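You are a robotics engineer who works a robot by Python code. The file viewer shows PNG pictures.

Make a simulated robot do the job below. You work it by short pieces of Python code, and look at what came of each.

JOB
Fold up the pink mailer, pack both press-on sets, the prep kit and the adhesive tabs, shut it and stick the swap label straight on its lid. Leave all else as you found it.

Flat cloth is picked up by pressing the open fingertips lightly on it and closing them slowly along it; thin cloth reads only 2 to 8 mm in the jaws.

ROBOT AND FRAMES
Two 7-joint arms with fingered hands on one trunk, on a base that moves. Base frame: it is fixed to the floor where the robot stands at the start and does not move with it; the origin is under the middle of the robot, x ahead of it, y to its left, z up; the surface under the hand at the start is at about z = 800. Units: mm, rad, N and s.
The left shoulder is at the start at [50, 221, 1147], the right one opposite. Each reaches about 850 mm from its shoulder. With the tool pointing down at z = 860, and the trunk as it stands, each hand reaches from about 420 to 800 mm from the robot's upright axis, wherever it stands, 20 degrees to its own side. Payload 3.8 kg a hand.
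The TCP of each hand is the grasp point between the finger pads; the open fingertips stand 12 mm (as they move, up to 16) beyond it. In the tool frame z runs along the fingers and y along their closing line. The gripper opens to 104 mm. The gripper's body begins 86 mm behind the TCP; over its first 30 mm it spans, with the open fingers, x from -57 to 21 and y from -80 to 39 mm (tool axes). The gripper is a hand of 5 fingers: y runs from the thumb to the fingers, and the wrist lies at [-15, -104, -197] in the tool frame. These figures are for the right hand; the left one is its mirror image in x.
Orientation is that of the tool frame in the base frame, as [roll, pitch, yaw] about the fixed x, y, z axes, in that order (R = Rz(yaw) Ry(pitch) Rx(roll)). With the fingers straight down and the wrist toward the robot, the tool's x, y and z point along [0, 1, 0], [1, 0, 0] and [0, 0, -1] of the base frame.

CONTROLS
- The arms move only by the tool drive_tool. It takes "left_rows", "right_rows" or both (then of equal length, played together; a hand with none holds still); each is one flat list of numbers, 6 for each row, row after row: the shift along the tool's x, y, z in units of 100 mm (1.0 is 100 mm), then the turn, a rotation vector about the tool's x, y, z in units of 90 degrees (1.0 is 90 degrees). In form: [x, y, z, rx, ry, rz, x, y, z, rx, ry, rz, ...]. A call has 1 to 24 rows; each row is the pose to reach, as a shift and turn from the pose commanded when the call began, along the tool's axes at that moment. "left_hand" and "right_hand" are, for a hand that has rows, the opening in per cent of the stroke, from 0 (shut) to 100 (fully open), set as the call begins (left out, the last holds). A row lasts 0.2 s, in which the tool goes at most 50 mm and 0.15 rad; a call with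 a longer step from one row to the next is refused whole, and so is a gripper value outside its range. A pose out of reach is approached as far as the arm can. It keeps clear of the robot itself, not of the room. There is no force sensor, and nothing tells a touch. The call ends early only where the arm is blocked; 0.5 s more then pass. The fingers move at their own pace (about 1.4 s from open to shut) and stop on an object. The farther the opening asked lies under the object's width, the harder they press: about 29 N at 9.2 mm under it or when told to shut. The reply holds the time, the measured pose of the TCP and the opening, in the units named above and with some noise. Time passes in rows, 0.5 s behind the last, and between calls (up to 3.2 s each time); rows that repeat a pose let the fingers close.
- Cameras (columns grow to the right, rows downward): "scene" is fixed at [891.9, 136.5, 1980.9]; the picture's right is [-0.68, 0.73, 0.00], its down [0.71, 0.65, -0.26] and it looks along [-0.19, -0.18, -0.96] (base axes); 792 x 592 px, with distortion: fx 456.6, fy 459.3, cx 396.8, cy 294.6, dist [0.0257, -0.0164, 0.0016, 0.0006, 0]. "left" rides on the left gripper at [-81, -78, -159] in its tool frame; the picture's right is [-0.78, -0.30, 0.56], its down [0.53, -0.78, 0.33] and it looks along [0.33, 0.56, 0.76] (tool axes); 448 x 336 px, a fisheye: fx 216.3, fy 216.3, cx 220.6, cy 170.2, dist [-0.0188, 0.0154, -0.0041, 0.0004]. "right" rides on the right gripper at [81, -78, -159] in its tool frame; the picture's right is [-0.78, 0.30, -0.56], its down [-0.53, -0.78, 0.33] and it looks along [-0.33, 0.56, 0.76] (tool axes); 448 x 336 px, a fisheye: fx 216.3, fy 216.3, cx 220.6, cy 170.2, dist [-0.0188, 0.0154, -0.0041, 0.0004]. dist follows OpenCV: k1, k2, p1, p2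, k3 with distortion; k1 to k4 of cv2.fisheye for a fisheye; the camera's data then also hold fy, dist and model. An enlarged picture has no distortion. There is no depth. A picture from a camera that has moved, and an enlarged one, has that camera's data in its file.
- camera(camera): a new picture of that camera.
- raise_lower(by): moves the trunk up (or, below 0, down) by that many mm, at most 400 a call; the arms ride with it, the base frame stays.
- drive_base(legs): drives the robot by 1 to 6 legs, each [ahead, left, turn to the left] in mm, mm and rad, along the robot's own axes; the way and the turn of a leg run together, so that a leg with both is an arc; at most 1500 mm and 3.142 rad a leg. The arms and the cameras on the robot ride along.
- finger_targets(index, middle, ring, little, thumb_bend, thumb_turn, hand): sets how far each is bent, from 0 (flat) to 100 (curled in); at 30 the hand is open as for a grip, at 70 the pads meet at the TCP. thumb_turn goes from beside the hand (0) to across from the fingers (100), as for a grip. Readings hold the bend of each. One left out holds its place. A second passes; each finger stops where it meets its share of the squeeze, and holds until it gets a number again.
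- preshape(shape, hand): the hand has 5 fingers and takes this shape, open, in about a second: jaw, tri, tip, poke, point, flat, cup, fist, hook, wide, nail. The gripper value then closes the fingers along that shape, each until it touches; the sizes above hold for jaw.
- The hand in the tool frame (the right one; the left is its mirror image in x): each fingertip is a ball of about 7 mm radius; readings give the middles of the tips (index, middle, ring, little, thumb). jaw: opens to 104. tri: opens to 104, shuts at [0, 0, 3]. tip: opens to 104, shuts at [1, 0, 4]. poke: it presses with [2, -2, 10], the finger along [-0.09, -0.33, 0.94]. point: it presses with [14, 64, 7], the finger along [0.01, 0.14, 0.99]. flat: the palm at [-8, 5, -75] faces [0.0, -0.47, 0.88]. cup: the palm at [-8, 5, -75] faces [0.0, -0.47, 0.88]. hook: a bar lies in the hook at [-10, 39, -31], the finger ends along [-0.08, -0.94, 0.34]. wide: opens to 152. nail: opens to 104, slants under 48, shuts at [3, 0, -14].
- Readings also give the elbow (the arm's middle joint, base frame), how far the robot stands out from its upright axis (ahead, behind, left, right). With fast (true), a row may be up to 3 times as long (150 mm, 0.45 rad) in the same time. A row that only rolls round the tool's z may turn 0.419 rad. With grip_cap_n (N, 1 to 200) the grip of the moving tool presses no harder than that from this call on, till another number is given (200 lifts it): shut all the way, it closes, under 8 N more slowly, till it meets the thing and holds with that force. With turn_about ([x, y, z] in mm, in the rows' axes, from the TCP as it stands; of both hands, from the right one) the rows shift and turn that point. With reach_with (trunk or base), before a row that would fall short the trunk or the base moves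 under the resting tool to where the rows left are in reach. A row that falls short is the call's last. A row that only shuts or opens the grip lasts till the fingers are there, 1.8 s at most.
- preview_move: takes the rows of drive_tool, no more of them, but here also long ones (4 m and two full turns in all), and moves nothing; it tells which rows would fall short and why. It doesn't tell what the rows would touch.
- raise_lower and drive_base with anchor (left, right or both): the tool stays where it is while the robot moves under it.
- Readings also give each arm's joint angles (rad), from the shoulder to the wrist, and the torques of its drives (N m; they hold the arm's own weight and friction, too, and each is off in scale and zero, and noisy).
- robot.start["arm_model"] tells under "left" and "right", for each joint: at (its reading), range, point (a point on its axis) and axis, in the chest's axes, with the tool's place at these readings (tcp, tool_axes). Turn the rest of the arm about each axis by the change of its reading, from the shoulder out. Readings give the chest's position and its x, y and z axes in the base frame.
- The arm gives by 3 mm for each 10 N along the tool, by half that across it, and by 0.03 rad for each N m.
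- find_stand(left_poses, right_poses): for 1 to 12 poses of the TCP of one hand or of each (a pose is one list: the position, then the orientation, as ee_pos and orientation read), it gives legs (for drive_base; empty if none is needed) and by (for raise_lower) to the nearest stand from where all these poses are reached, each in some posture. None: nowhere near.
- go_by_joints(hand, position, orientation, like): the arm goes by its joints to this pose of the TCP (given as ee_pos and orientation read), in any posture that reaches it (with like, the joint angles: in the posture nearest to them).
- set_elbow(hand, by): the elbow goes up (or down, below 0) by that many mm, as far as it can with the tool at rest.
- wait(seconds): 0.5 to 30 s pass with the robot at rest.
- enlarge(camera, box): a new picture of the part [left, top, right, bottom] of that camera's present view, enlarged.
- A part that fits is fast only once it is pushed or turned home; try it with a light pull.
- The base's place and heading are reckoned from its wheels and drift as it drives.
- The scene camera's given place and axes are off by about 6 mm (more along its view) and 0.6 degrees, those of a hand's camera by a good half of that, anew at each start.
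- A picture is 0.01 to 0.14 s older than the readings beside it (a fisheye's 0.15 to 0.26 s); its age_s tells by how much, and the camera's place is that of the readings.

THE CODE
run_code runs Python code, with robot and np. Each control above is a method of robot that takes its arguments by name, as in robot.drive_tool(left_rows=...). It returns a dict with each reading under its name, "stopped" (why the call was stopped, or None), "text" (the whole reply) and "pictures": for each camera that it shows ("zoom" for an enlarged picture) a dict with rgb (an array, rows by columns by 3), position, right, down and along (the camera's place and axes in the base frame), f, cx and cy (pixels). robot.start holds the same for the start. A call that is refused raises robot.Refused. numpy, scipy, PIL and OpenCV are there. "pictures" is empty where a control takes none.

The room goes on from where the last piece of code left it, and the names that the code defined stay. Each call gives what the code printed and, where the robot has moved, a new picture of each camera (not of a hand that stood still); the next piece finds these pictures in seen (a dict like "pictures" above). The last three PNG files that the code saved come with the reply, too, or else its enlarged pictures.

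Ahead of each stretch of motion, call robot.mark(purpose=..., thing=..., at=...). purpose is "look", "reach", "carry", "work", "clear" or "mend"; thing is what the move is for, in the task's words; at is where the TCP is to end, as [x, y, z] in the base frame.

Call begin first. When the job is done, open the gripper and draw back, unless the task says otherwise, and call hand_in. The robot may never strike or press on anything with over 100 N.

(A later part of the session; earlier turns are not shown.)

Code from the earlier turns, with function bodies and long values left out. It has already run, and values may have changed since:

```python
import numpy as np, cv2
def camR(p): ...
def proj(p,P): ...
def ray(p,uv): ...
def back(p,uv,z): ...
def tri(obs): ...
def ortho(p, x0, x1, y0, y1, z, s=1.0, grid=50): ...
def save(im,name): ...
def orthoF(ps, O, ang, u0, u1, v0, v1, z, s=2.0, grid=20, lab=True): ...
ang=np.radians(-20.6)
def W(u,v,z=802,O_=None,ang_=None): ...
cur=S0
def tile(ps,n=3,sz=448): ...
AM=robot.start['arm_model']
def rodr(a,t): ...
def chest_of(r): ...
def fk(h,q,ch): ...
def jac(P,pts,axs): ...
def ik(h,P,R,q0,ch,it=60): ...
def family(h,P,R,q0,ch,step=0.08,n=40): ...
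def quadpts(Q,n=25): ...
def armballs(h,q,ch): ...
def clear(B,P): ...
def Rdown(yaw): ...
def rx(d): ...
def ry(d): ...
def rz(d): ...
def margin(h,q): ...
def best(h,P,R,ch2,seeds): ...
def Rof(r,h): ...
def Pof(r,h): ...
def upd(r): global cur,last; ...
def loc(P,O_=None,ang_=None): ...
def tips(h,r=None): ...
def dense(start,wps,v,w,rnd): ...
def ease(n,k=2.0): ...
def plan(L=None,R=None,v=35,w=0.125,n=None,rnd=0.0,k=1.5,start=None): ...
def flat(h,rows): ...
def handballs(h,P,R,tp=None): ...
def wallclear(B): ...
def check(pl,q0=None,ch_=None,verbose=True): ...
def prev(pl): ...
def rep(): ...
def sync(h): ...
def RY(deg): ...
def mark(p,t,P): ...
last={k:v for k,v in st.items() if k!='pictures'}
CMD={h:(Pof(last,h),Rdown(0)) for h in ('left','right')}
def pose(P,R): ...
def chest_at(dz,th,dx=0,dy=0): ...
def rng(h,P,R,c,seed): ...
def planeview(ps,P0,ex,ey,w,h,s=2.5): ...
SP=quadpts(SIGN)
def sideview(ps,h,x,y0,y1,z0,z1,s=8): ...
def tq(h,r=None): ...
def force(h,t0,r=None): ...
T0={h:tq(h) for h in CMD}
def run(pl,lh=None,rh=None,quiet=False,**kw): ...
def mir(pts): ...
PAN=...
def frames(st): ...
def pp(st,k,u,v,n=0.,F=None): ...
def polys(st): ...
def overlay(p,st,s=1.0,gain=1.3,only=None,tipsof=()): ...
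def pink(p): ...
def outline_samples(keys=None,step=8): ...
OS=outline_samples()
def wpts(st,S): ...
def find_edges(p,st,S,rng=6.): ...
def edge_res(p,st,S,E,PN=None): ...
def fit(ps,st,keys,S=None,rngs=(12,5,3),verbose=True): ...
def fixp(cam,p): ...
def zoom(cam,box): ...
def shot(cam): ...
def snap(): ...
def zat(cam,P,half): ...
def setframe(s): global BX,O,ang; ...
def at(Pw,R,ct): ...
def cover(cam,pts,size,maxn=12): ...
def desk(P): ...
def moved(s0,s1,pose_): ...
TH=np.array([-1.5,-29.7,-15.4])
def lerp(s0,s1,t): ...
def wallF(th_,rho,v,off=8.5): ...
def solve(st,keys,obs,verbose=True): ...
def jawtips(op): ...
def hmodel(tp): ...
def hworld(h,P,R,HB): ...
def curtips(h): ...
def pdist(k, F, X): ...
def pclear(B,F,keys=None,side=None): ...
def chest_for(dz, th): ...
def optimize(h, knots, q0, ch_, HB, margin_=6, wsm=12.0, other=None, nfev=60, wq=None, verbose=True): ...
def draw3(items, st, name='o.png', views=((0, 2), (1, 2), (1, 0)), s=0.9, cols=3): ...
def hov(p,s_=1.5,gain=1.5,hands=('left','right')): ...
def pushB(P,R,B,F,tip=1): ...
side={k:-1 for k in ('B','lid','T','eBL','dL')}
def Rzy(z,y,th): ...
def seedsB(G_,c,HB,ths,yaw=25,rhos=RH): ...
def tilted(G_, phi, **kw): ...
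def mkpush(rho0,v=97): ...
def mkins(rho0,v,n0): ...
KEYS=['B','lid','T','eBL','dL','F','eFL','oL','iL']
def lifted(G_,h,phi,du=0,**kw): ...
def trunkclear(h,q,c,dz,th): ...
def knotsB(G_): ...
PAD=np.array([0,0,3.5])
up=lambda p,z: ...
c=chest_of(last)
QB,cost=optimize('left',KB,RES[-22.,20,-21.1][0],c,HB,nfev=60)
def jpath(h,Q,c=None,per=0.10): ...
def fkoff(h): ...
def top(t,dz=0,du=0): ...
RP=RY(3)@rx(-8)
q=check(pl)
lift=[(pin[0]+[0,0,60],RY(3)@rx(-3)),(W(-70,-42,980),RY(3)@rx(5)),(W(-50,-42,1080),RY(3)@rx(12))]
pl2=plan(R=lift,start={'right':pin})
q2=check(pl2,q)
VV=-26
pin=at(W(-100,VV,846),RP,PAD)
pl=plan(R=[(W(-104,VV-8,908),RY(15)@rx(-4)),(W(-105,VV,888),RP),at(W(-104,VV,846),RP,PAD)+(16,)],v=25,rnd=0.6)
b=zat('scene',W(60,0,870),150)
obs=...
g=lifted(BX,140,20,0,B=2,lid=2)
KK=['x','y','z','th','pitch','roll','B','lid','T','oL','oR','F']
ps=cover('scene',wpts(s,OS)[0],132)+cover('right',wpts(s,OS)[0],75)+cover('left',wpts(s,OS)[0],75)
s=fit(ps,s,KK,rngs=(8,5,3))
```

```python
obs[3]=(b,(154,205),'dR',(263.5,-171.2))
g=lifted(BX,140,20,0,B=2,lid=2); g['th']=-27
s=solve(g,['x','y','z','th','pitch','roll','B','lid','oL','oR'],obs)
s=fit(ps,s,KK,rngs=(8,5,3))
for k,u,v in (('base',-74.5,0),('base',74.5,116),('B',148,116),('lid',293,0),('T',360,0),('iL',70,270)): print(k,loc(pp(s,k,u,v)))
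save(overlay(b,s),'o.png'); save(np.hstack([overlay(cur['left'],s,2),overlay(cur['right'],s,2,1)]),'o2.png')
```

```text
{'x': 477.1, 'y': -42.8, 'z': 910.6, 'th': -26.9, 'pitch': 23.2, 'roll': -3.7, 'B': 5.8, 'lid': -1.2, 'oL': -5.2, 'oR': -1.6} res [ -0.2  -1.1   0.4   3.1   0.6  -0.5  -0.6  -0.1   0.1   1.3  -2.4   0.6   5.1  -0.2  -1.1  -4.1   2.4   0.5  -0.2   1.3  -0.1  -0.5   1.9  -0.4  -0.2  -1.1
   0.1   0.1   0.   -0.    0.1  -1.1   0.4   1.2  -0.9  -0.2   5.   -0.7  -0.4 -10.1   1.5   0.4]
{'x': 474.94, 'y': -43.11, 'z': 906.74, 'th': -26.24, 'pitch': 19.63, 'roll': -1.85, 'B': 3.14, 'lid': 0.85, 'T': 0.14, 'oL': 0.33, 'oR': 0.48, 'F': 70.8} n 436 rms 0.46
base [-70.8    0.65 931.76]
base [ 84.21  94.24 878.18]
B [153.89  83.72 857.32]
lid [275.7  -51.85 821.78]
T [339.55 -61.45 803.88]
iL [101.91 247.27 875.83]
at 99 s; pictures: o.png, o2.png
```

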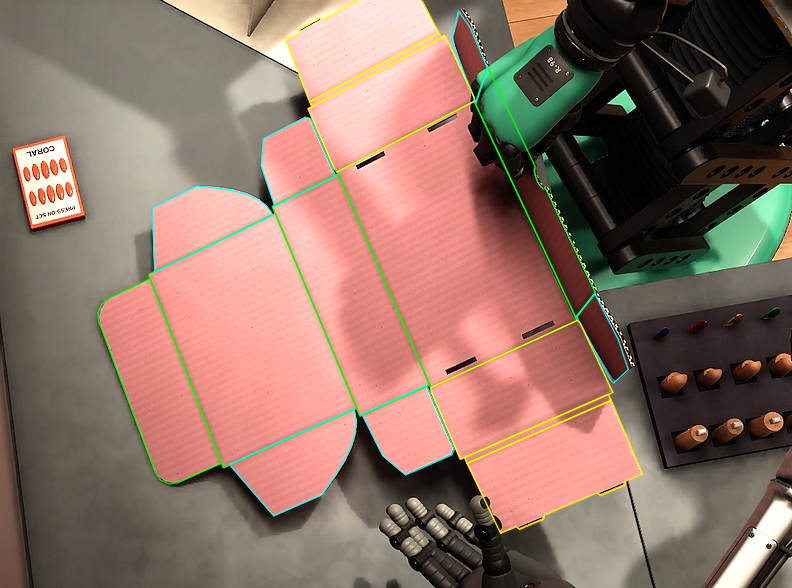

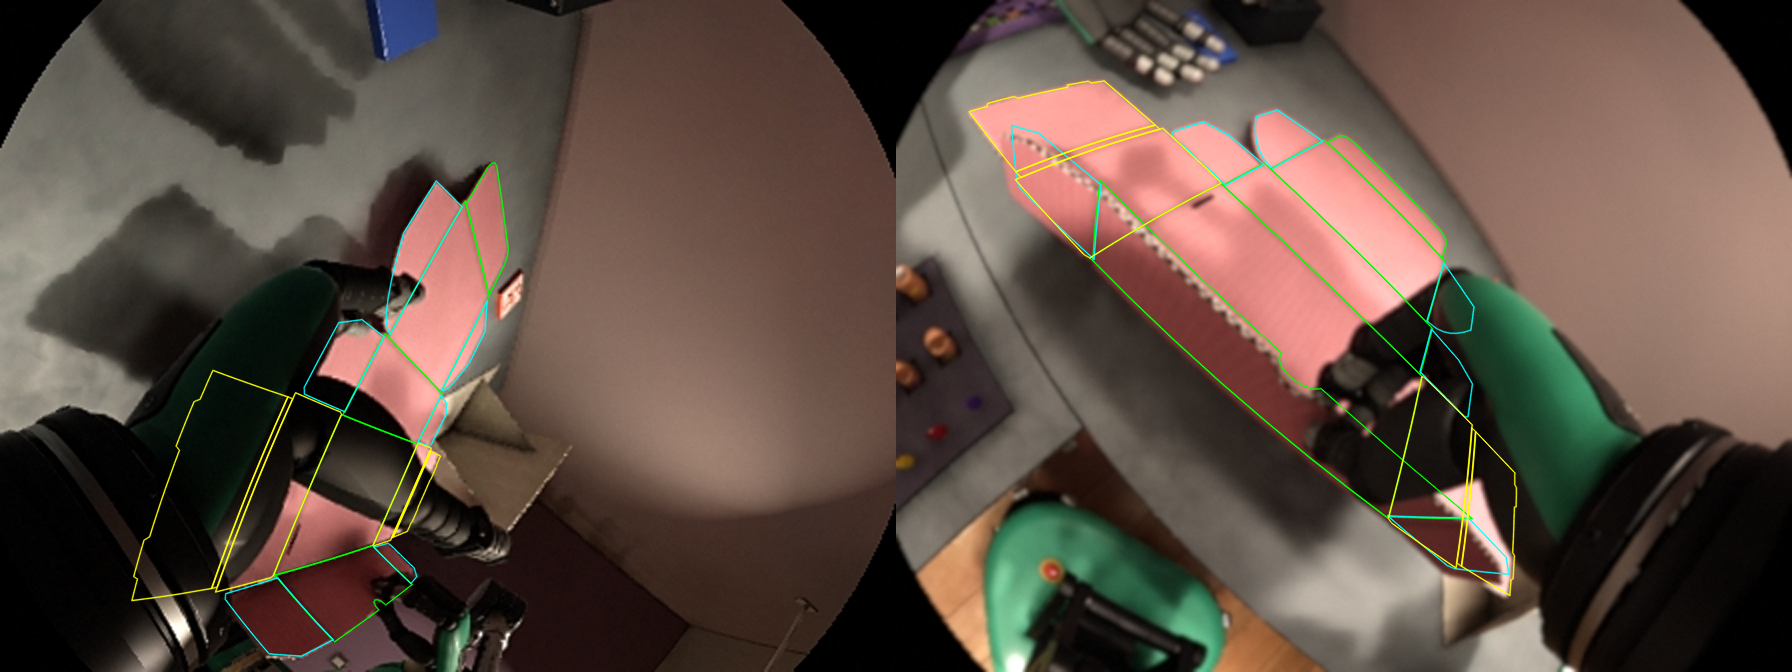

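```python
SLnow=dict(s)
G=dict(BX,x=474.,y=-34.,th=-18.5,F=70,eFL=-3,eFR=-3)
tpL=curtips('left').copy(); tpL[4]=[0.2,-83,-13.6]; HB=hmodel(tpL)
def smax(x,k=2.): return np.log(np.exp((x-x.max())/k).sum())*k+x.max()
def mkpush(rho0,v=97,wt=0.3,n0=-10.5,wr=0.25):
    def f(P,R,B,F):
        L=(B[:3,:3]-F['B'][1])@F['B'][0]; rho=L[1,0]-74.5
        return [1.5*(smax(L[:,2])-1-n0),max(0,L[1,1]-v),0.5*max(0,L[0,1]-v-4),wr*(rho-rho0),wt*(L[0,2]-L[2,2])]
    return f
def mkins(rho0,v,n0):
    def f(P,R,B,F):
        L=(B[:3,:3]-F['B'][1])@F['B'][0]; rho=L[1,0]-74.5
        return [0.7*(smax(L[:,2])-n0),0.7*(L[1,1]-v),0.15*(rho-rho0)]
    return f
def lifted(G_,h,phi,du=0,**kw):
    a=np.radians(G_['th']); e=np.array([np.cos(a),np.sin(a)]); f=np.array([G_['x'],G_['y']])+(du-74.5)*e; p=np.radians(phi)
    c=f+74.5*np.cos(p)*e
    return dict(G_,x=c[0],y=c[1],z=G_['z']+h-74.5*np.sin(p),pitch=phi,**kw)
SA=lifted(G,235,34,30,B=3,lid=1)
ST=[SA,lifted(G,165,15,12,B=-2),lifted(G,85,-4,2,B=-2),lifted(G,0,-24,0,B=2),lifted(G,0,-11,0,B=28)]
KB=[dict(st=SA,task=mkins(108,v,-24),keys=KEYS,side=side,m=7) for v in (192,150,108)]
KB+=[dict(st=s_,task=mkpush(r,104,wt),free=[0,1,2,3],keys=KEYS,side=side,m=4) for s_,r,wt in zip(ST,(108,110,112,112,112),(0,0,0.05,0.1,0.2))]
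KB+=[dict(st=dict(G,B=t,dL=3),task=mkpush(r,v),free=[0,1,2,3],keys=KEYS,side=side,m=4) for t,r,v in ((52,108,100),(68,98,98),(84,88,97),(100,78,97),(115,72,97),(130,67,97))]
Q0=np.vstack([QB[[0,1,2,3,3,3]],QB[4:7],QB[7:12]]); c=chest_of(last)
QB3,cost=optimize('left',KB,Q0,c,HB,nfev=80)
draw3([(KB[i]['st'],[hworld('left',*fk('left',QB3[i],c)[:2],HB)]) for i in (0,2,4,6)],G)
```

```text
cost 121
0 maxres 0.3 q [ 1.06  0.73 -0.73  0.35  2.36 -1.63  1.16] y [ 0.2  -0.36 -0.91] z [ 0.24 -0.89  0.4 ] elb [ 369.  288. 1063.]
1 maxres 1.4 q [ 1.08  0.68 -0.76  0.36  2.34 -1.67  1.18] y [ 0.14 -0.39 -0.91] z [ 0.15 -0.9   0.41] elb [ 374.  272. 1061.]
2 maxres 3.1 q [ 1.11  0.63 -0.78  0.39  2.32 -1.71  1.2 ] y [ 0.08 -0.41 -0.91] z [ 0.05 -0.91  0.42] elb [ 378.  258. 1061.]
3 maxres 7.1 q [ 1.12  0.63 -0.78  0.41  2.33 -1.73  1.21] y [ 0.09 -0.43 -0.9 ] z [ 0.02 -0.9   0.43] elb [ 379.  257. 1065.]
4 maxres 4.9 q [ 1.08  0.6  -0.74  0.36  2.38 -1.63  1.17] y [ 0.17 -0.47 -0.87] z [ 0.12 -0.86  0.49] elb [ 376.  252. 1055.]
5 maxres 3.3 q [ 1.12  0.6  -0.76  0.36  2.34 -1.6   1.05] y [ 0.28 -0.39 -0.88] z [ 0.06 -0.9   0.42] elb [ 380.  249. 1062.]
6 maxres 0.7 q [ 1.13  0.61 -0.76  0.39  2.33 -1.65  0.89] y [ 0.4  -0.39 -0.83] z [-0.1  -0.92  0.38] elb [ 381.  252. 1067.]
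7 maxres 2.5 q [ 1.12  0.63 -0.78  0.43  2.29 -1.64  0.68] y [ 0.52 -0.35 -0.78] z [-0.23 -0.93  0.27] elb [ 380.  257. 1065.]
8 maxres 0.8 q [ 1.11  0.65 -0.8   0.5   2.23 -1.66  0.47] y [ 0.62 -0.37 -0.7 ] z [-0.4  -0.91  0.12] elb [ 377.  264. 1063.]
9 maxres 0.5 q [ 1.1   0.7  -0.82  0.61  2.18 -1.74  0.27] y [ 0.66 -0.46 -0.59] z [-0.59 -0.8  -0.03] elb [ 375.  276. 1066.]
10 maxres 0.6 q [ 1.1   0.73 -0.84  0.72  2.11 -1.8   0.09] y [ 0.64 -0.57 -0.51] z [-0.73 -0.66 -0.19] elb [ 372.  285. 1068.]
11 maxres 1.0 q [ 1.1   0.75 -0.86  0.82  2.03 -1.82 -0.08] y [ 0.59 -0.67 -0.45] z [-0.81 -0.49 -0.33] elb [ 371.  289. 1068.]
12 maxres 0.7 q [ 1.1   0.75 -0.89  0.91  1.95 -1.84 -0.22] y [ 0.51 -0.75 -0.41] z [-0.83 -0.32 -0.45] elb [ 370.  290. 1068.]
13 maxres 1.2 q [ 1.1   0.75 -0.92  1.    1.88 -1.83 -0.34] y [ 0.42 -0.82 -0.39] z [-0.82 -0.16 -0.55] elb [ 370.  289. 1067.]
at 99 s; pictures: o.png
```

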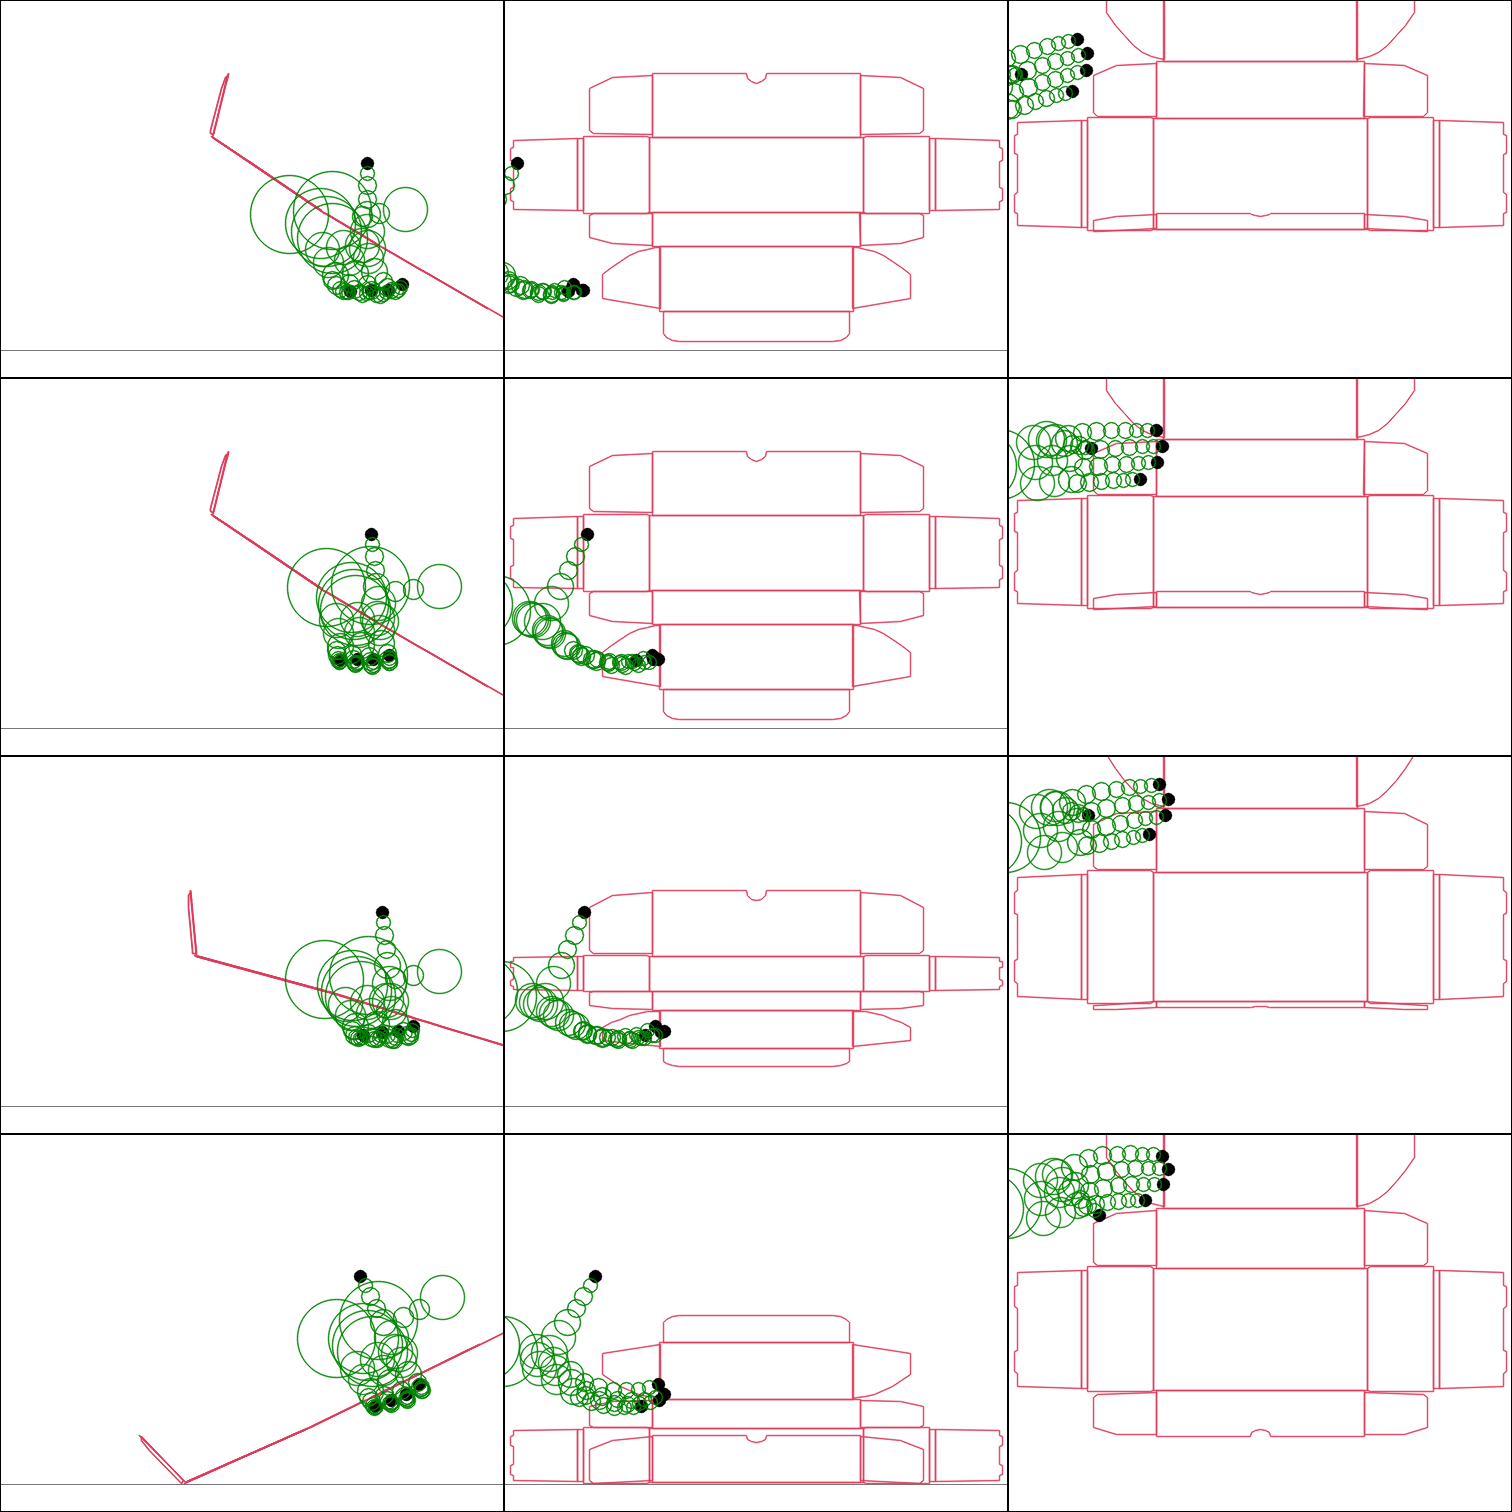

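```python
Rw,tw=frames(SLnow)['F']; REL=(Rw.T@(CMD['right'][0]-tw),Rw.T@CMD['right'][1]); print(REL[0])
def onF(st):
    Rw,tw=frames(st)['F']; return (tw+Rw@REL[0],Rw@REL[1])
SA['F']=64
upd(robot.finger_targets(thumb_bend=0,hand='left')); print(last['left_fingertips'])
LP=[fk('left',q,c)[:2] for q in QB3]
pl=plan(L=[LP[0]],R=[onF(SA)],v=18); check(pl)
Fs=frames(SA); print('wing-sign',np.linalg.norm(polys(SA)['iR'][:,None]-SP[None],axis=2).min())
mark('carry','pink mailer',pl['right'][-1][0]); run(pl)
ps=cover('scene',wpts(SA,OS)[0],132)+cover('right',wpts(SA,OS)[0],75); s=fit(ps,SA,['x','y','z','th','pitch','roll','B','lid','F'],rngs=(20,10,5,3))
print(SA)
B_=hworld('left',Pof(last,'left'),Rof(last,'left'),hmodel(curtips('left'))); F_=frames(s); print((B_[:5,:3]-F_['B'][1])@F_['B'][0])
b=zat('scene',W(60,60,870),150); save(overlay(b,s),'o.png')
```

```text
[-131.92  -28.32    2.11]
[[-6.9, 70.5, -2.8], [11.9, 76.8, 0.9], [29.0, 72.9, -5.0], [46.7, 64.4, -24.1], [2.5, -77.7, -7.8]]
n 8 errL 0.1 margL 0.31 errR 0.0 margR 0.28 | hands 147 sign 80 wall 174 
  qL [ 1.04  0.71 -0.55  0.35  2.2  -1.65  1.18] [ 368.  286. 1059.] 
  qR [ 1.71  0.16 -1.23  1.69 -1.91  1.73 -1.91] [ 225. -343. 1197.]
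wing-sign 36.60407093763757
L loc [145.6 221.1 939.3] dev [0.2 1.4 0.4] drot [ 0.2 -0.2  0.2] open 134.0 q [ 1.01  0.72 -0.55  0.4   2.21 -1.63  1.19] elb [ 366.  289. 1056.]
R loc [ -40.4  -29.  1095.8] dev [-0.4  0.3  1.2] drot [-0.1 -0.5 -0.1] open 0.4 q [ 1.78  0.18 -1.3   1.71 -1.84  1.66 -1.88] elb [ 219. -350. 1218.]
  sign clr 110 chest [0.9, -0.5, 1182.9] t 102.1 stopped None
{'x': 485.06, 'y': -40.78, 'z': 995.63, 'th': -20.16, 'pitch': 33.19, 'roll': -0.15, 'B': -1.37, 'lid': 2.7, 'F': 68.81} n 318 rms 0.68
{'x': np.float64(490.3711949559202), 'y': np.float64(-39.47772520690684), 'z': np.float64(996.3401286914293), 'th': -18.5, 'F': 64, 'eFL': -3, 'eFR': -3, 'pitch': 34, 'B': 3, 'lid': 1}
[[190.99 212.22 -16.87]
 [181.8  200.7  -30.64]
 [166.81 201.7  -41.45]
 [148.27 215.72 -55.94]
 [ 81.45 264.47  68.84]]
at 102 s; pictures: scene, right, left, o.png
```

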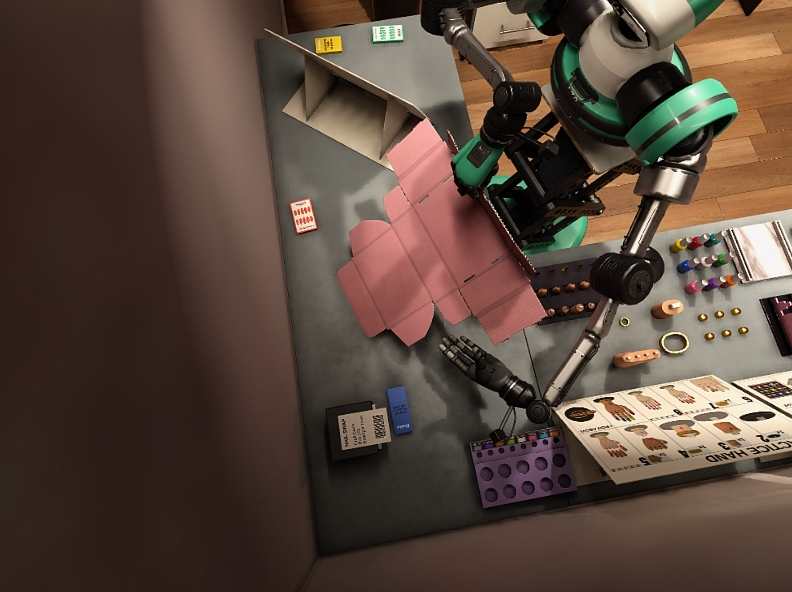

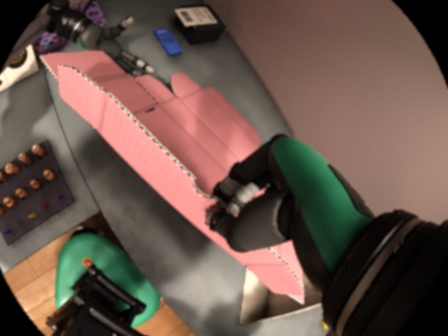

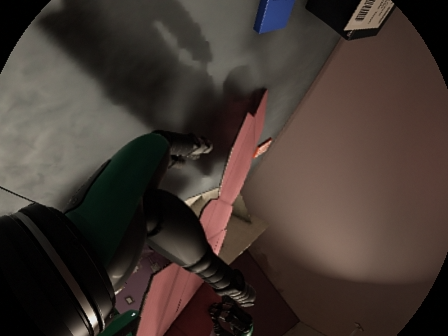

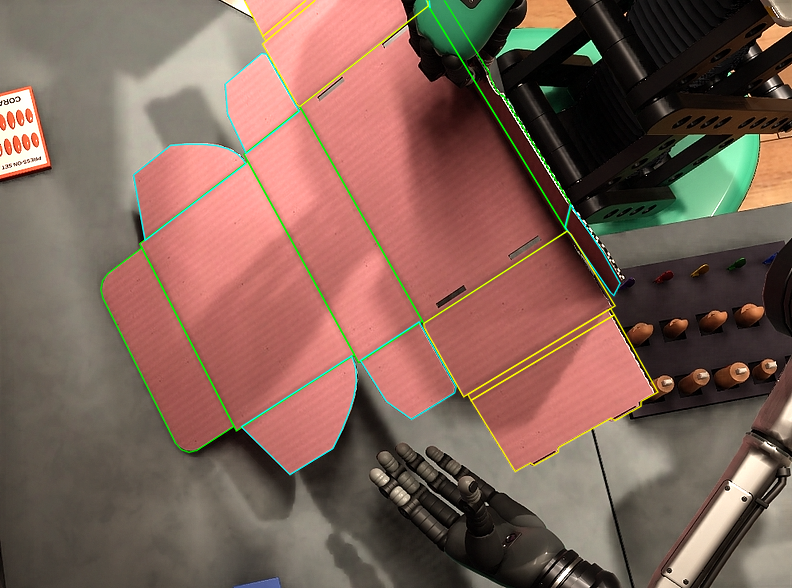

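```python
import inspect
snap(); rep()
print(s)
for i,(P,R) in enumerate(LP):
    Rl=rz(-np.degrees(ang))@R
    print(i,loc(P).round(0),'y',Rl[:,1].round(2),'z',Rl[:,2].round(2),{k:round(v,1) for k,v in KB[i]['st'].items()})
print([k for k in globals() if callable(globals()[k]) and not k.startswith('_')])
save(tile([overlay(cur['scene'],s,1.0),overlay(cur['left'],s,1.5,tipsof=('left',)),overlay(cur['right'],s,1.5,tipsof=('right',))],2,790),'o.png')
```

```text
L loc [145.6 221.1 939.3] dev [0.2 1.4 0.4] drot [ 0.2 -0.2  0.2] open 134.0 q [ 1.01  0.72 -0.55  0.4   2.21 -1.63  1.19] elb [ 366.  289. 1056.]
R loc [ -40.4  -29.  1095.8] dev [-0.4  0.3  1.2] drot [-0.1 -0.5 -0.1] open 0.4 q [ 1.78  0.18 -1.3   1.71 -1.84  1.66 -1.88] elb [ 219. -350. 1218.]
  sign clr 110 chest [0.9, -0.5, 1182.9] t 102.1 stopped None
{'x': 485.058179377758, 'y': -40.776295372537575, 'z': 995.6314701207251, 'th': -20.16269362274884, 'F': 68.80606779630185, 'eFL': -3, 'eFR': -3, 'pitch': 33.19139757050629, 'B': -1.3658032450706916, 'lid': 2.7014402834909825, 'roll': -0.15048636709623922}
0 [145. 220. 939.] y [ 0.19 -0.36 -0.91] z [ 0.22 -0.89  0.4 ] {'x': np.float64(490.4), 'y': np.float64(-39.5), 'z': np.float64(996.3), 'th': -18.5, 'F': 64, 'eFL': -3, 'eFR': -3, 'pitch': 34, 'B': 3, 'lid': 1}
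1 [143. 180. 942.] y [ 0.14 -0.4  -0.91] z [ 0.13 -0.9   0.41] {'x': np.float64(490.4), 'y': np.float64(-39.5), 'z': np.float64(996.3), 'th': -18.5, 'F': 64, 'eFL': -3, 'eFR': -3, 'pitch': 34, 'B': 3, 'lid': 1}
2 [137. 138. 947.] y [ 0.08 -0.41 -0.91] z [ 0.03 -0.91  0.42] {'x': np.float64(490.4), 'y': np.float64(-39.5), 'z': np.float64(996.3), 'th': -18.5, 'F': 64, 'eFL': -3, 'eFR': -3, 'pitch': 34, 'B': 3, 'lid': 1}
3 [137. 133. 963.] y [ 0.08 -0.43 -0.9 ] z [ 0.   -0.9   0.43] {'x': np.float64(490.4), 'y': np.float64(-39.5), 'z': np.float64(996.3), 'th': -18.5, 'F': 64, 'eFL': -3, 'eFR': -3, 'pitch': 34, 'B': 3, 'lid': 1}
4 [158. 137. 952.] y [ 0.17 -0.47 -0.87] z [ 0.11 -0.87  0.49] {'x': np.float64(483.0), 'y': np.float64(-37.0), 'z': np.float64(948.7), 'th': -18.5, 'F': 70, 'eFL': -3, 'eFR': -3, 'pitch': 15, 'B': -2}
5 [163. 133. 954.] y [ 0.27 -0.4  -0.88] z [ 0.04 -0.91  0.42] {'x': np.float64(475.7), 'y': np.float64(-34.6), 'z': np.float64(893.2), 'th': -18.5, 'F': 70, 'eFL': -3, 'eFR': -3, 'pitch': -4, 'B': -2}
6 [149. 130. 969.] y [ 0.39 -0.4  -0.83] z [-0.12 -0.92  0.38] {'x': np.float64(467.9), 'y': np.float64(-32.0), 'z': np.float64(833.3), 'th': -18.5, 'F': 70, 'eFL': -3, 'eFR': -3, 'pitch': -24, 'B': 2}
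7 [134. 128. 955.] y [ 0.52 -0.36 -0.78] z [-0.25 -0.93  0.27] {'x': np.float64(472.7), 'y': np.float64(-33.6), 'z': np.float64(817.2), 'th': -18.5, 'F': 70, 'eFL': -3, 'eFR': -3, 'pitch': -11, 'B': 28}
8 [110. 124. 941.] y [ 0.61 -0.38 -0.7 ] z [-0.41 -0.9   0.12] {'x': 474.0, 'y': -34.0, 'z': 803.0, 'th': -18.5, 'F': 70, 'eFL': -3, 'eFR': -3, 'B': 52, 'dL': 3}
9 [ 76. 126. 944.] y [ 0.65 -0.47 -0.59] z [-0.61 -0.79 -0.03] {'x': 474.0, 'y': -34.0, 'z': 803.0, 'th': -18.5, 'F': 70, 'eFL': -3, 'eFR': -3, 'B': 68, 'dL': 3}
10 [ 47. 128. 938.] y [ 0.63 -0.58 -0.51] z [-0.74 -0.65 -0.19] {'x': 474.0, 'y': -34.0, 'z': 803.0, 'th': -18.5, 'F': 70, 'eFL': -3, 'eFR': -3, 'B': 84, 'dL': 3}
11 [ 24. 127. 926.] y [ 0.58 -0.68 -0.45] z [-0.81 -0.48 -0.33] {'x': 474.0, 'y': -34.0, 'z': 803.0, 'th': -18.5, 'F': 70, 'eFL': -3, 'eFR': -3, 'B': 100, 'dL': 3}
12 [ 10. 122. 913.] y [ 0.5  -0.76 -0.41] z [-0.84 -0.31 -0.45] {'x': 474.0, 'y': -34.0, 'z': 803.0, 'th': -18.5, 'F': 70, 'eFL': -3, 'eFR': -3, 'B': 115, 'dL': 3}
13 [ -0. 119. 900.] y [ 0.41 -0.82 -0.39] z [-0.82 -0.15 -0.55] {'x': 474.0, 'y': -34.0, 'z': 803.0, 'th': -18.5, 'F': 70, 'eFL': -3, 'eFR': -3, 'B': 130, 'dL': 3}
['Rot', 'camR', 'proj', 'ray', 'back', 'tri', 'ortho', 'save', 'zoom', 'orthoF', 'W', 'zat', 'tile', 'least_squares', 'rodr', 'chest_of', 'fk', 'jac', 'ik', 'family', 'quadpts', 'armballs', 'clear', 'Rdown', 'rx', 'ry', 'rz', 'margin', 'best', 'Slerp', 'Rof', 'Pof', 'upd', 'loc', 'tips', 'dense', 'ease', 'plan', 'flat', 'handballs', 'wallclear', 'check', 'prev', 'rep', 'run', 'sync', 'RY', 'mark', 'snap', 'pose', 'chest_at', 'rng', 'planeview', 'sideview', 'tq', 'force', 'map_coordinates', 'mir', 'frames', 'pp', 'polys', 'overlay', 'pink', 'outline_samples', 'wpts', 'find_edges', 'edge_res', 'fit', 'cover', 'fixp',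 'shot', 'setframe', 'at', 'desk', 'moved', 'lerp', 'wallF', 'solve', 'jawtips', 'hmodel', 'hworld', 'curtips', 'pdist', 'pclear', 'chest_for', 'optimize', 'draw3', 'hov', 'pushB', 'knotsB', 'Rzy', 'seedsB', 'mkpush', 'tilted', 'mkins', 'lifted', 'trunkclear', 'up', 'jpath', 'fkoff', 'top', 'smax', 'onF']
at 102 s; pictures: o.png
```

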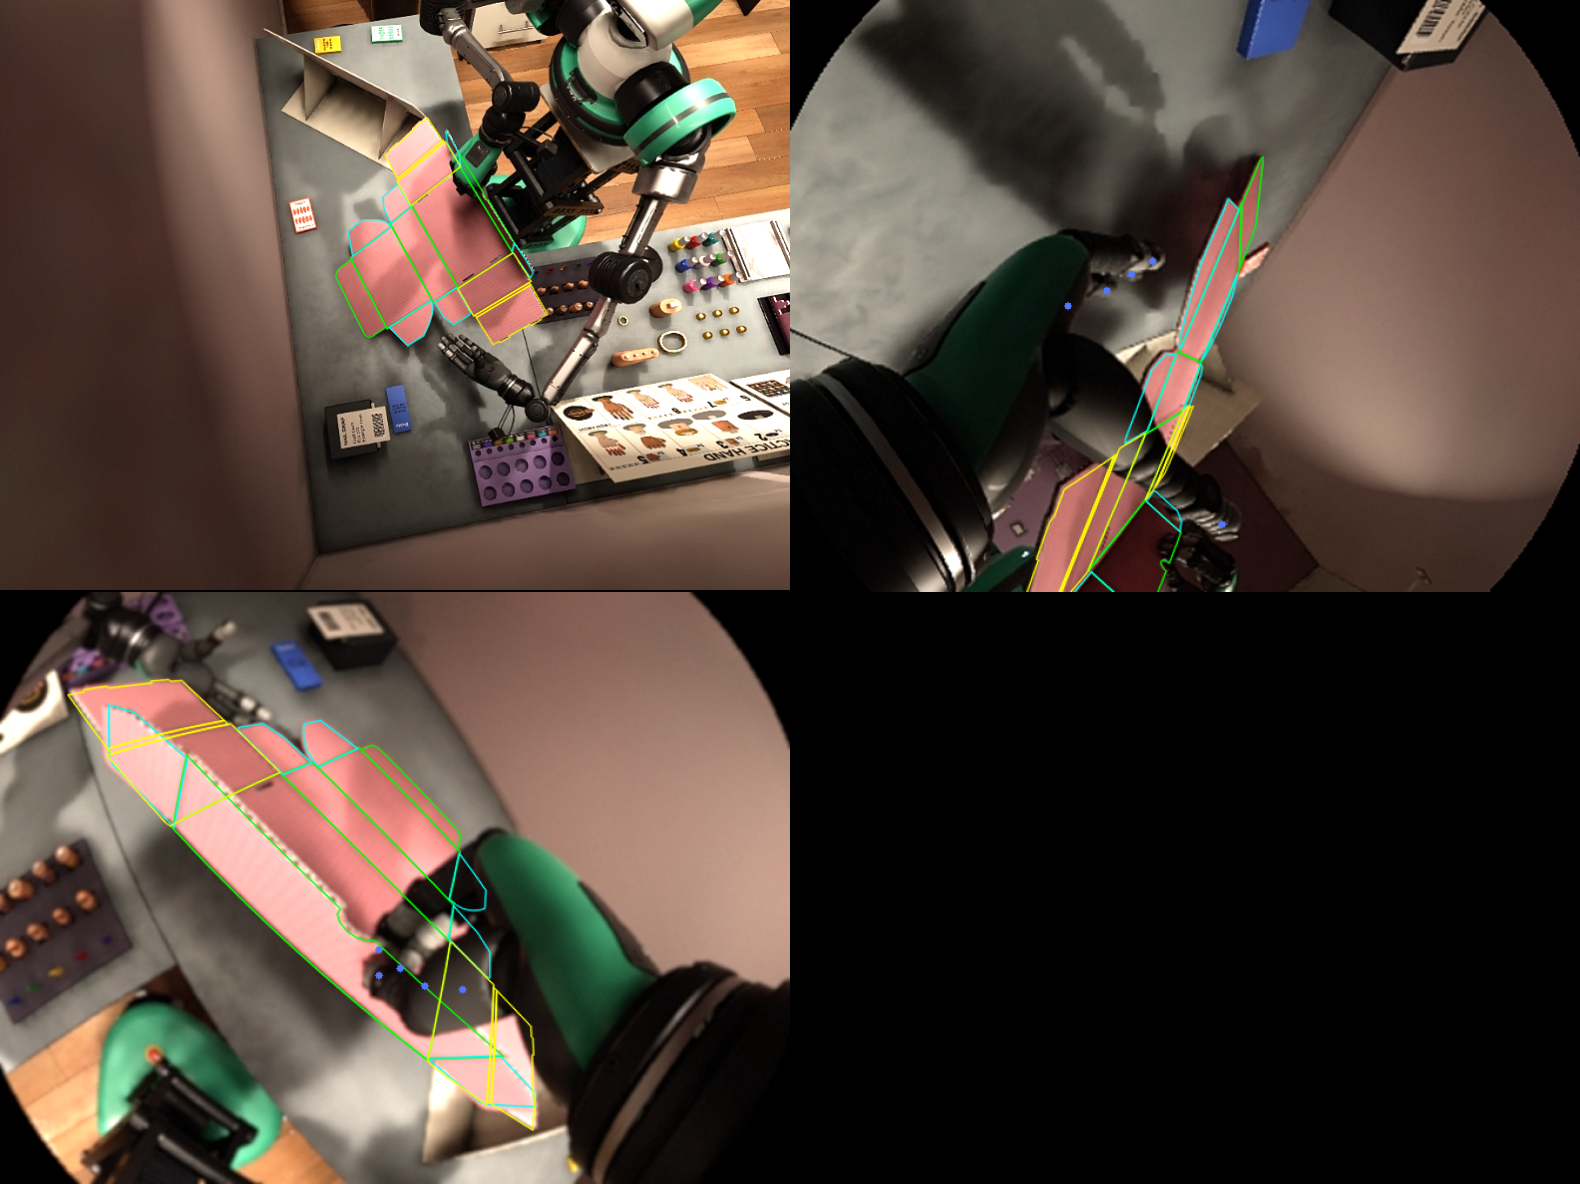

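```python
import dis
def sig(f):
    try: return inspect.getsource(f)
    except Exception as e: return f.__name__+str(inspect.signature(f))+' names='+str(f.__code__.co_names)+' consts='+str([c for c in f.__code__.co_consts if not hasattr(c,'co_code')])
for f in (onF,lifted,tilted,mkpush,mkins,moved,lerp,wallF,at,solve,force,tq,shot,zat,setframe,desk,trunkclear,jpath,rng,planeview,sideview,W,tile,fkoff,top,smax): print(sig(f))
print('REL',REL); print('PAD',PAD,'TH',TH); print(KEYS,side); print(T0)
print(curtips('left'),curtips('right'))
```

```text
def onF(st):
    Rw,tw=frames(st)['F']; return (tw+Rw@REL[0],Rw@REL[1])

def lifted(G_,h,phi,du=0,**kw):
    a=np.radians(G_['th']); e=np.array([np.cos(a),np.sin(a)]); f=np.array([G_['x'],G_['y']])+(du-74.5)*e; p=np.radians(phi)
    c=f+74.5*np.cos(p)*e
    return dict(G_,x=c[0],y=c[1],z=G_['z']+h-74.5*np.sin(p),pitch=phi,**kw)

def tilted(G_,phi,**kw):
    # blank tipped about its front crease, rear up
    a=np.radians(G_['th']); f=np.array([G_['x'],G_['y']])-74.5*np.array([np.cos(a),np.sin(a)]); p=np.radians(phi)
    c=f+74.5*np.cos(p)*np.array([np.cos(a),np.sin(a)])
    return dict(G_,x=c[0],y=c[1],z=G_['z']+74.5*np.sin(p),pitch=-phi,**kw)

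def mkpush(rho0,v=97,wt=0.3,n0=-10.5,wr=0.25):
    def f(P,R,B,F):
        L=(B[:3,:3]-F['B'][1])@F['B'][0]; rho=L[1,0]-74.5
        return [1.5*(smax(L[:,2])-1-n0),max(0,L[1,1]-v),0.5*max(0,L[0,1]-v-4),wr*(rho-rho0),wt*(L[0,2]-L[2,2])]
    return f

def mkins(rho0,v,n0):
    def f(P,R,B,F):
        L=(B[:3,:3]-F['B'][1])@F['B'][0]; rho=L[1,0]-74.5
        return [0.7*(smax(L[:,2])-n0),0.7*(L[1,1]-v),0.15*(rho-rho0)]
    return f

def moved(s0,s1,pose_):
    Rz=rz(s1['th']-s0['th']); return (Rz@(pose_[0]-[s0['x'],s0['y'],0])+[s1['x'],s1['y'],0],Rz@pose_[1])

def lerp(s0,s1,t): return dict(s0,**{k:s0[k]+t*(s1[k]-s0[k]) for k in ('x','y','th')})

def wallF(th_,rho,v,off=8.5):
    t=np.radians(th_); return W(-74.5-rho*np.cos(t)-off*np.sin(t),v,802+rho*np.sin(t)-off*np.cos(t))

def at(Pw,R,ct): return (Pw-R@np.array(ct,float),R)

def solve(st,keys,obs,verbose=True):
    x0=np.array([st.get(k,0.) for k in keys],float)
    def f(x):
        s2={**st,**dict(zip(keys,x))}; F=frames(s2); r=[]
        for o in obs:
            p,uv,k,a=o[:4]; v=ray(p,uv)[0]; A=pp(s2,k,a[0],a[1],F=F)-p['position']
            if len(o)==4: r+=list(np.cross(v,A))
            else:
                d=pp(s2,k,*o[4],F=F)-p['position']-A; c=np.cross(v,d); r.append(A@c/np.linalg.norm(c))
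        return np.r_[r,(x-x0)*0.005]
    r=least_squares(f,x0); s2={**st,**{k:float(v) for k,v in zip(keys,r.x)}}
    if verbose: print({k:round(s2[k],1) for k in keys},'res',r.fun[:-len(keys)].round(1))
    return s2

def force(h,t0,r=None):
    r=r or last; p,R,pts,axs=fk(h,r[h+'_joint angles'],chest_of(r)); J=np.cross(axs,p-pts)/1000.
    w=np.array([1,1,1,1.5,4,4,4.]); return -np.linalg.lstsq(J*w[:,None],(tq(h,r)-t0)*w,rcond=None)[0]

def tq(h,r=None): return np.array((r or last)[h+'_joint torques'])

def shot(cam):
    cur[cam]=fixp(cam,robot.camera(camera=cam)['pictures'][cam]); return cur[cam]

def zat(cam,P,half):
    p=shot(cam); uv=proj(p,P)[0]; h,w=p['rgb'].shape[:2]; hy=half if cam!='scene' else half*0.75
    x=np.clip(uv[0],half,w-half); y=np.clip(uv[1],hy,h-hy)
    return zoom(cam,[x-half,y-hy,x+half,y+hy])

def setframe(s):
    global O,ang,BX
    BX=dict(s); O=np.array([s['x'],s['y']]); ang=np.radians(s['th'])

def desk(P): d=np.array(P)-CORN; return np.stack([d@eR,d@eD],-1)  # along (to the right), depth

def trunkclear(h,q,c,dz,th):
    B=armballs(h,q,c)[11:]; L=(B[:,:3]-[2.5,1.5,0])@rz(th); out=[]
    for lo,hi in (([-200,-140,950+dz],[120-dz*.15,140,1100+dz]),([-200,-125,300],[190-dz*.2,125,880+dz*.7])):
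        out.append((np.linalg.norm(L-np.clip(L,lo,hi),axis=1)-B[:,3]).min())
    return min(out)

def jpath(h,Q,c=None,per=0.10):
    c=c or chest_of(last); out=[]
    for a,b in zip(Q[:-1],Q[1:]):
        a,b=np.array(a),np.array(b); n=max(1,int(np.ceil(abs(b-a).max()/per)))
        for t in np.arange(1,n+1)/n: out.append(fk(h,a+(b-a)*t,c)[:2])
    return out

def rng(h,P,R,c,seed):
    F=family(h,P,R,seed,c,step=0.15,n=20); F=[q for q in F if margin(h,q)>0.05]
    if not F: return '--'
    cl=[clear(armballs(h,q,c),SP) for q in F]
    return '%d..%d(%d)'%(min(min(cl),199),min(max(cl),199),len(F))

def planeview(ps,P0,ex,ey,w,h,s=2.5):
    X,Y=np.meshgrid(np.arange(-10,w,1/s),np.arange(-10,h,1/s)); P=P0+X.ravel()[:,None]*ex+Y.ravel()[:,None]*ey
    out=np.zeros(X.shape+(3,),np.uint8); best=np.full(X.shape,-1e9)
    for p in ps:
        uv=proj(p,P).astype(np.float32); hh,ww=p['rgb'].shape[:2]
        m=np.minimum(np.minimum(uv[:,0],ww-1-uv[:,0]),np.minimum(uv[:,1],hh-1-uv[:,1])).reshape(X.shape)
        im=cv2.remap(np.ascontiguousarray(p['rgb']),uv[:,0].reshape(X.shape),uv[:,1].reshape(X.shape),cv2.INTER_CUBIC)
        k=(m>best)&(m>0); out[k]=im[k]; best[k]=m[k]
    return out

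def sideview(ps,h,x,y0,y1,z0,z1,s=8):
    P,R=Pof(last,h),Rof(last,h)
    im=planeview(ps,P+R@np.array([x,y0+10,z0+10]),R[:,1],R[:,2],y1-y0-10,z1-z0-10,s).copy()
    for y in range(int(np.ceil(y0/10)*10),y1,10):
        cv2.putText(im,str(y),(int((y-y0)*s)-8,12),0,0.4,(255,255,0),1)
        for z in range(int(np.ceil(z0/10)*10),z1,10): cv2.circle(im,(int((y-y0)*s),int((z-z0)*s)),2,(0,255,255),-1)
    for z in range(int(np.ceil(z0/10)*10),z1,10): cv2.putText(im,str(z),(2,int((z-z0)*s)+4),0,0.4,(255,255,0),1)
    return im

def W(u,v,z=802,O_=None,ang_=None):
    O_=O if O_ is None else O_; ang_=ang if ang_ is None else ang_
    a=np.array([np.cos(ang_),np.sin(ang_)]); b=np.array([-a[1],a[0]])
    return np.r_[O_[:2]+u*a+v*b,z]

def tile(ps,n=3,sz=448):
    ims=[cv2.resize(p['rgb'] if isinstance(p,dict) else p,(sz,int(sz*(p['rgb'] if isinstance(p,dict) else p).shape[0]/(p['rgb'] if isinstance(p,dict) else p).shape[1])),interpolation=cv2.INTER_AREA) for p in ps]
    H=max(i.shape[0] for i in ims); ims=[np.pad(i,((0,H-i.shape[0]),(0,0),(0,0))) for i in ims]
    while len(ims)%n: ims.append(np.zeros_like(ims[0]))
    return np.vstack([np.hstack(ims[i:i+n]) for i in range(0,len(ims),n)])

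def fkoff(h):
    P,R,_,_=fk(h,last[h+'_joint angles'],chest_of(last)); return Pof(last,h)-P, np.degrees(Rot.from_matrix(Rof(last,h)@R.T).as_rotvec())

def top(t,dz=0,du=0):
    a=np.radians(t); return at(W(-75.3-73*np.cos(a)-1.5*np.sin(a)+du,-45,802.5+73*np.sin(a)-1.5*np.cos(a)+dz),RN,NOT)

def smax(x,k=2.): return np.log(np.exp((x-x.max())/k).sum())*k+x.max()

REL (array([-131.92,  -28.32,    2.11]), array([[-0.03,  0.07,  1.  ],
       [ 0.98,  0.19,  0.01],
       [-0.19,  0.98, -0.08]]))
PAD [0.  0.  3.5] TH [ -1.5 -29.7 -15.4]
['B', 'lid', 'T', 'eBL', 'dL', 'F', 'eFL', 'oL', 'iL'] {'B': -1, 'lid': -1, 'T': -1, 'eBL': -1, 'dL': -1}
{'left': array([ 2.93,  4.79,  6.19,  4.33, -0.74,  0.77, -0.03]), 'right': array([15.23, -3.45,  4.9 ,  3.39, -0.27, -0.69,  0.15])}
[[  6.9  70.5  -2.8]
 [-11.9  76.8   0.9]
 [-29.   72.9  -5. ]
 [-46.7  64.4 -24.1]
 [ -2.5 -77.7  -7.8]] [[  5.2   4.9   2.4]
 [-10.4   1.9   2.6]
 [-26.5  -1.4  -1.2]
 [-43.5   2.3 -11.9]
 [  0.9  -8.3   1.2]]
at 102 s; pictures: none, as the robot has not moved
```

```python
HBL=hmodel(curtips('left')); HBR=hmodel(curtips('right'))
def report(h,pose_,st,HB,keys=None,sd=None,k=4):
    B=hworld(h,*pose_,HB); F=frames(st); ks=keys or list(PAN); c=pclear(B,F,ks,sd)
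    o=[]
    for j in np.argsort(c.min(0))[:k]: o.append('%d:%s %.0f'%(j,ks[c[:,j].argmin()],c[:,j].min()))
    return o
def inB(pose_,st,HB,key='B',h='left'):
    B=hworld(h,*pose_,HB); F=frames(st); return ((B[:5,:3]-F[key][1])@F[key][0])
for i in range(4):
    print(i,report('left',LP[i],s,HBL),inB(LP[i],s,HBL).round(0).tolist())
for i in range(3,14):
    st=KB[i]['st']; print(i,report('left',LP[i],st,HBL),inB(LP[i],st,HBL)[[0,1,2,4]].round(0).tolist())
for i in range(3,9):
    st=KB[i]['st']; P,R=onF(st); Rl=rz(-np.degrees(ang))@R; print(i,loc(P).round(),Rl[:,1].round(2),Rl[:,2].round(2))
print(loc(CMD['right'][0]),(rz(-np.degrees(ang))@CMD['right'][1]).T.round(2), loc(onF(s)[0]),(rz(-np.degrees(ang))@onF(s)[1]).T.round(2))
```

```text
0 ['0:dL 40', '32:iL 41', '31:iL 41', '1:dL 43'] [[191.0, 210.0, -17.0], [182.0, 199.0, -31.0], [167.0, 200.0, -42.0], [148.0, 214.0, -56.0], [82.0, 263.0, 68.0]]
1 ['0:dL 13', '10:dL 20', '1:dL 25', '43:iL 26'] [[185.0, 167.0, -17.0], [175.0, 157.0, -31.0], [160.0, 160.0, -42.0], [143.0, 176.0, -55.0], [84.0, 227.0, 73.0]]
2 ['0:dL 9', '44:iL 10', '10:dL 12', '9:dL 15'] [[177.0, 123.0, -17.0], [165.0, 115.0, -32.0], [150.0, 120.0, -42.0], [135.0, 139.0, -54.0], [82.0, 187.0, 78.0]]
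3 ['0:dL -5', '10:dL -2', '9:dL 0', '8:dL 3'] [[168.0, 117.0, -3.0], [156.0, 109.0, -18.0], [142.0, 115.0, -28.0], [127.0, 134.0, -41.0], [74.0, 183.0, 90.0]]
3 ['0:dL 1', '10:dL 4', '9:dL 6', '8:dL 7'] [[167.0, 110.0, -10.0], [154.0, 103.0, -24.0], [139.0, 109.0, -33.0], [80.0, 177.0, 90.0]]
4 ['0:dL 0', '10:dL 4', '44:iL 6', '9:dL 8'] [[179.0, 112.0, -9.0], [165.0, 102.0, -20.0], [148.0, 106.0, -26.0], [109.0, 184.0, 100.0]]
5 ['0:dL 1', '41:eBL 2', '10:dL 4', '23:eBL 4'] [[190.0, 113.0, -10.0], [173.0, 104.0, -17.0], [156.0, 108.0, -20.0], [144.0, 175.0, 118.0]]
6 ['0:dL 2', '6:dL 3', '3:dL 4', '2:dL 4'] [[208.0, 109.0, -11.0], [189.0, 102.0, -15.0], [172.0, 108.0, -13.0], [199.0, 171.0, 124.0]]
7 ['6:dL 1', '0:dL 3', '3:eBL 3', '2:dL 3'] [[204.0, 109.0, -12.0], [185.0, 104.0, -15.0], [168.0, 112.0, -12.0], [207.0, 167.0, 125.0]]
8 ['2:dL 2', '0:lid 2', '3:dL 3', '5:dL 3'] [[202.0, 103.0, -11.0], [182.0, 101.0, -14.0], [167.0, 111.0, -11.0], [219.0, 163.0, 123.0]]
9 ['2:dL 2', '0:lid 3', '1:lid 4', '3:eBL 4'] [[192.0, 96.0, -12.0], [172.0, 97.0, -13.0], [159.0, 110.0, -11.0], [230.0, 172.0, 110.0]]
10 ['2:lid 2', '1:lid 3', '0:lid 4', '30:dL 4'] [[182.0, 89.0, -13.0], [162.0, 92.0, -12.0], [151.0, 107.0, -11.0], [241.0, 181.0, 88.0]]
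11 ['31:dL 1', '1:lid 2', '2:B 3', '32:dL 3'] [[171.0, 80.0, -14.0], [152.0, 84.0, -11.0], [141.0, 99.0, -12.0], [246.0, 186.0, 58.0]]
12 ['33:dL -1', '1:B 1', '2:B 3', '34:dL 5'] [[165.0, 68.0, -15.0], [146.0, 73.0, -10.0], [135.0, 87.0, -12.0], [245.0, 186.0, 25.0]]
13 ['1:B 1', '2:B 4', '0:lid 8', '4:dL 11'] [[160.0, 60.0, -17.0], [141.0, 64.0, -10.0], [129.0, 78.0, -13.0], [236.0, 187.0, -9.0]]
3 [ -40.  -29. 1095.] [ 0.96  0.18 -0.21] [-0.22  0.02 -0.98]
4 [ -71.  -29. 1025.] [0.98 0.18 0.01] [ 0.01  0.01 -1.  ]
5 [-99. -28. 941.] [0.93 0.18 0.33] [ 0.33  0.01 -0.94]
6 [-118.  -28.  846.] [0.76 0.18 0.63] [ 0.64  0.   -0.77]
7 [-108.  -28.  853.] [0.88 0.18 0.44] [ 0.45  0.01 -0.89]
8 [-98. -28. 858.] [0.95 0.18 0.27] [ 0.27  0.01 -0.96]
[ -39.96  -29.3  1094.57] [[-0.17  0.98  0.05]
 [ 0.96  0.18 -0.21]
 [-0.22  0.02 -0.98]] [ -42.03  -30.62 1092.2 ] [[-0.14  0.99  0.07]
 [ 0.95  0.15 -0.28]
 [-0.28  0.02 -0.96]]
at 102 s; pictures: none, as the robot has not moved
```

```python
import time
pl1=plan(L=[LP[1],LP[2]],v=35); q1=check(pl1)
for wa in (55,65,75,85,95):
    sts=[dict(KB[4]['st'],F=max(70,wa-15)),dict(KB[5]['st'],F=max(70,wa+4)),dict(KB[6]['st'],F=wa+24)]
    pl=plan(L=[LP[4],LP[5],LP[6]],R=[onF(x) for x in sts],start={'left':LP[2],'right':CMD['right']})
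    print(wa,loc(onF(sts[-1])[0]).round()); q2=check(pl,q1)
print(AM['right']['range'])
```

```text
n 4 errL 0.1 margL 0.27 errR 0.0 margR 0.35 | hands 216 sign 109 wall 180 
  qL [ 1.08  0.6  -0.62  0.39  2.17 -1.73  1.22] [ 377.  255. 1058.] 
  qR [ 1.78  0.18 -1.3   1.69 -1.84  1.66 -1.89] [ 220. -348. 1217.]
55 [-111.  -28.  851.]
n 9 errL 0.0 margL 0.29 errR 0.0 margR 0.00 | hands 81 sign 65 wall 225 
  qL [ 1.11  0.59 -0.58  0.39  2.17 -1.67  0.91] [ 380.  249. 1063.] 
  qR [ 1.67 -0.14 -2.24  2.06 -2.86  1.77 -0.91] [ 248. -265. 1158.]
65 [-102.  -28.  856.]
n 9 errL 0.0 margL 0.29 errR 0.0 margR 0.00 | hands 82 sign 69 wall 225 
  qL [ 1.11  0.59 -0.58  0.39  2.17 -1.67  0.91] [ 380.  249. 1063.] 
  qR [ 1.55  0.07 -2.05  2.08 -2.86  1.65 -1.16] [ 230. -319. 1127.]
75 [-93. -28. 859.]
n 9 errL 0.0 margL 0.29 errR 0.1 margR 0.17 | hands 93 sign 76 wall 225 
  qL [ 1.11  0.59 -0.58  0.39  2.17 -1.67  0.91] [ 380.  249. 1063.] 
  qR [ 1.53  0.16 -1.92  2.05 -2.7   1.52 -1.3 ] [ 221. -342. 1126.]
85 [-83. -29. 860.]
n 9 errL 0.0 margL 0.29 errR 0.1 margR 0.36 | hands 92 sign 66 wall 225 
  qL [ 1.11  0.59 -0.58  0.39  2.17 -1.67  0.91] [ 380.  249. 1063.] 
  qR [ 1.5   0.21 -1.8   1.98 -2.51  1.42 -1.46] [ 213. -355. 1121.]
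95 [-73. -29. 860.]
n 9 errL 0.0 margL 0.29 errR 0.0 margR 0.36 | hands 98 sign 53 wall 225 
  qL [ 1.11  0.59 -0.58  0.39  2.17 -1.67  0.91] [ 380.  249. 1063.] 
  qR [ 1.46  0.23 -1.7   1.86 -2.31  1.37 -1.63] [ 209. -359. 1113.]
[[-1.15192, 2.96706], [-0.40143, 2.56563], [-2.56563, 2.56563], [0.03491, 2.51327], [-2.86234, 2.86234], [-2.00713, 2.00713], [-3.00197, 3.00197]]
at 102 s; pictures: none, as the robot has not moved
```

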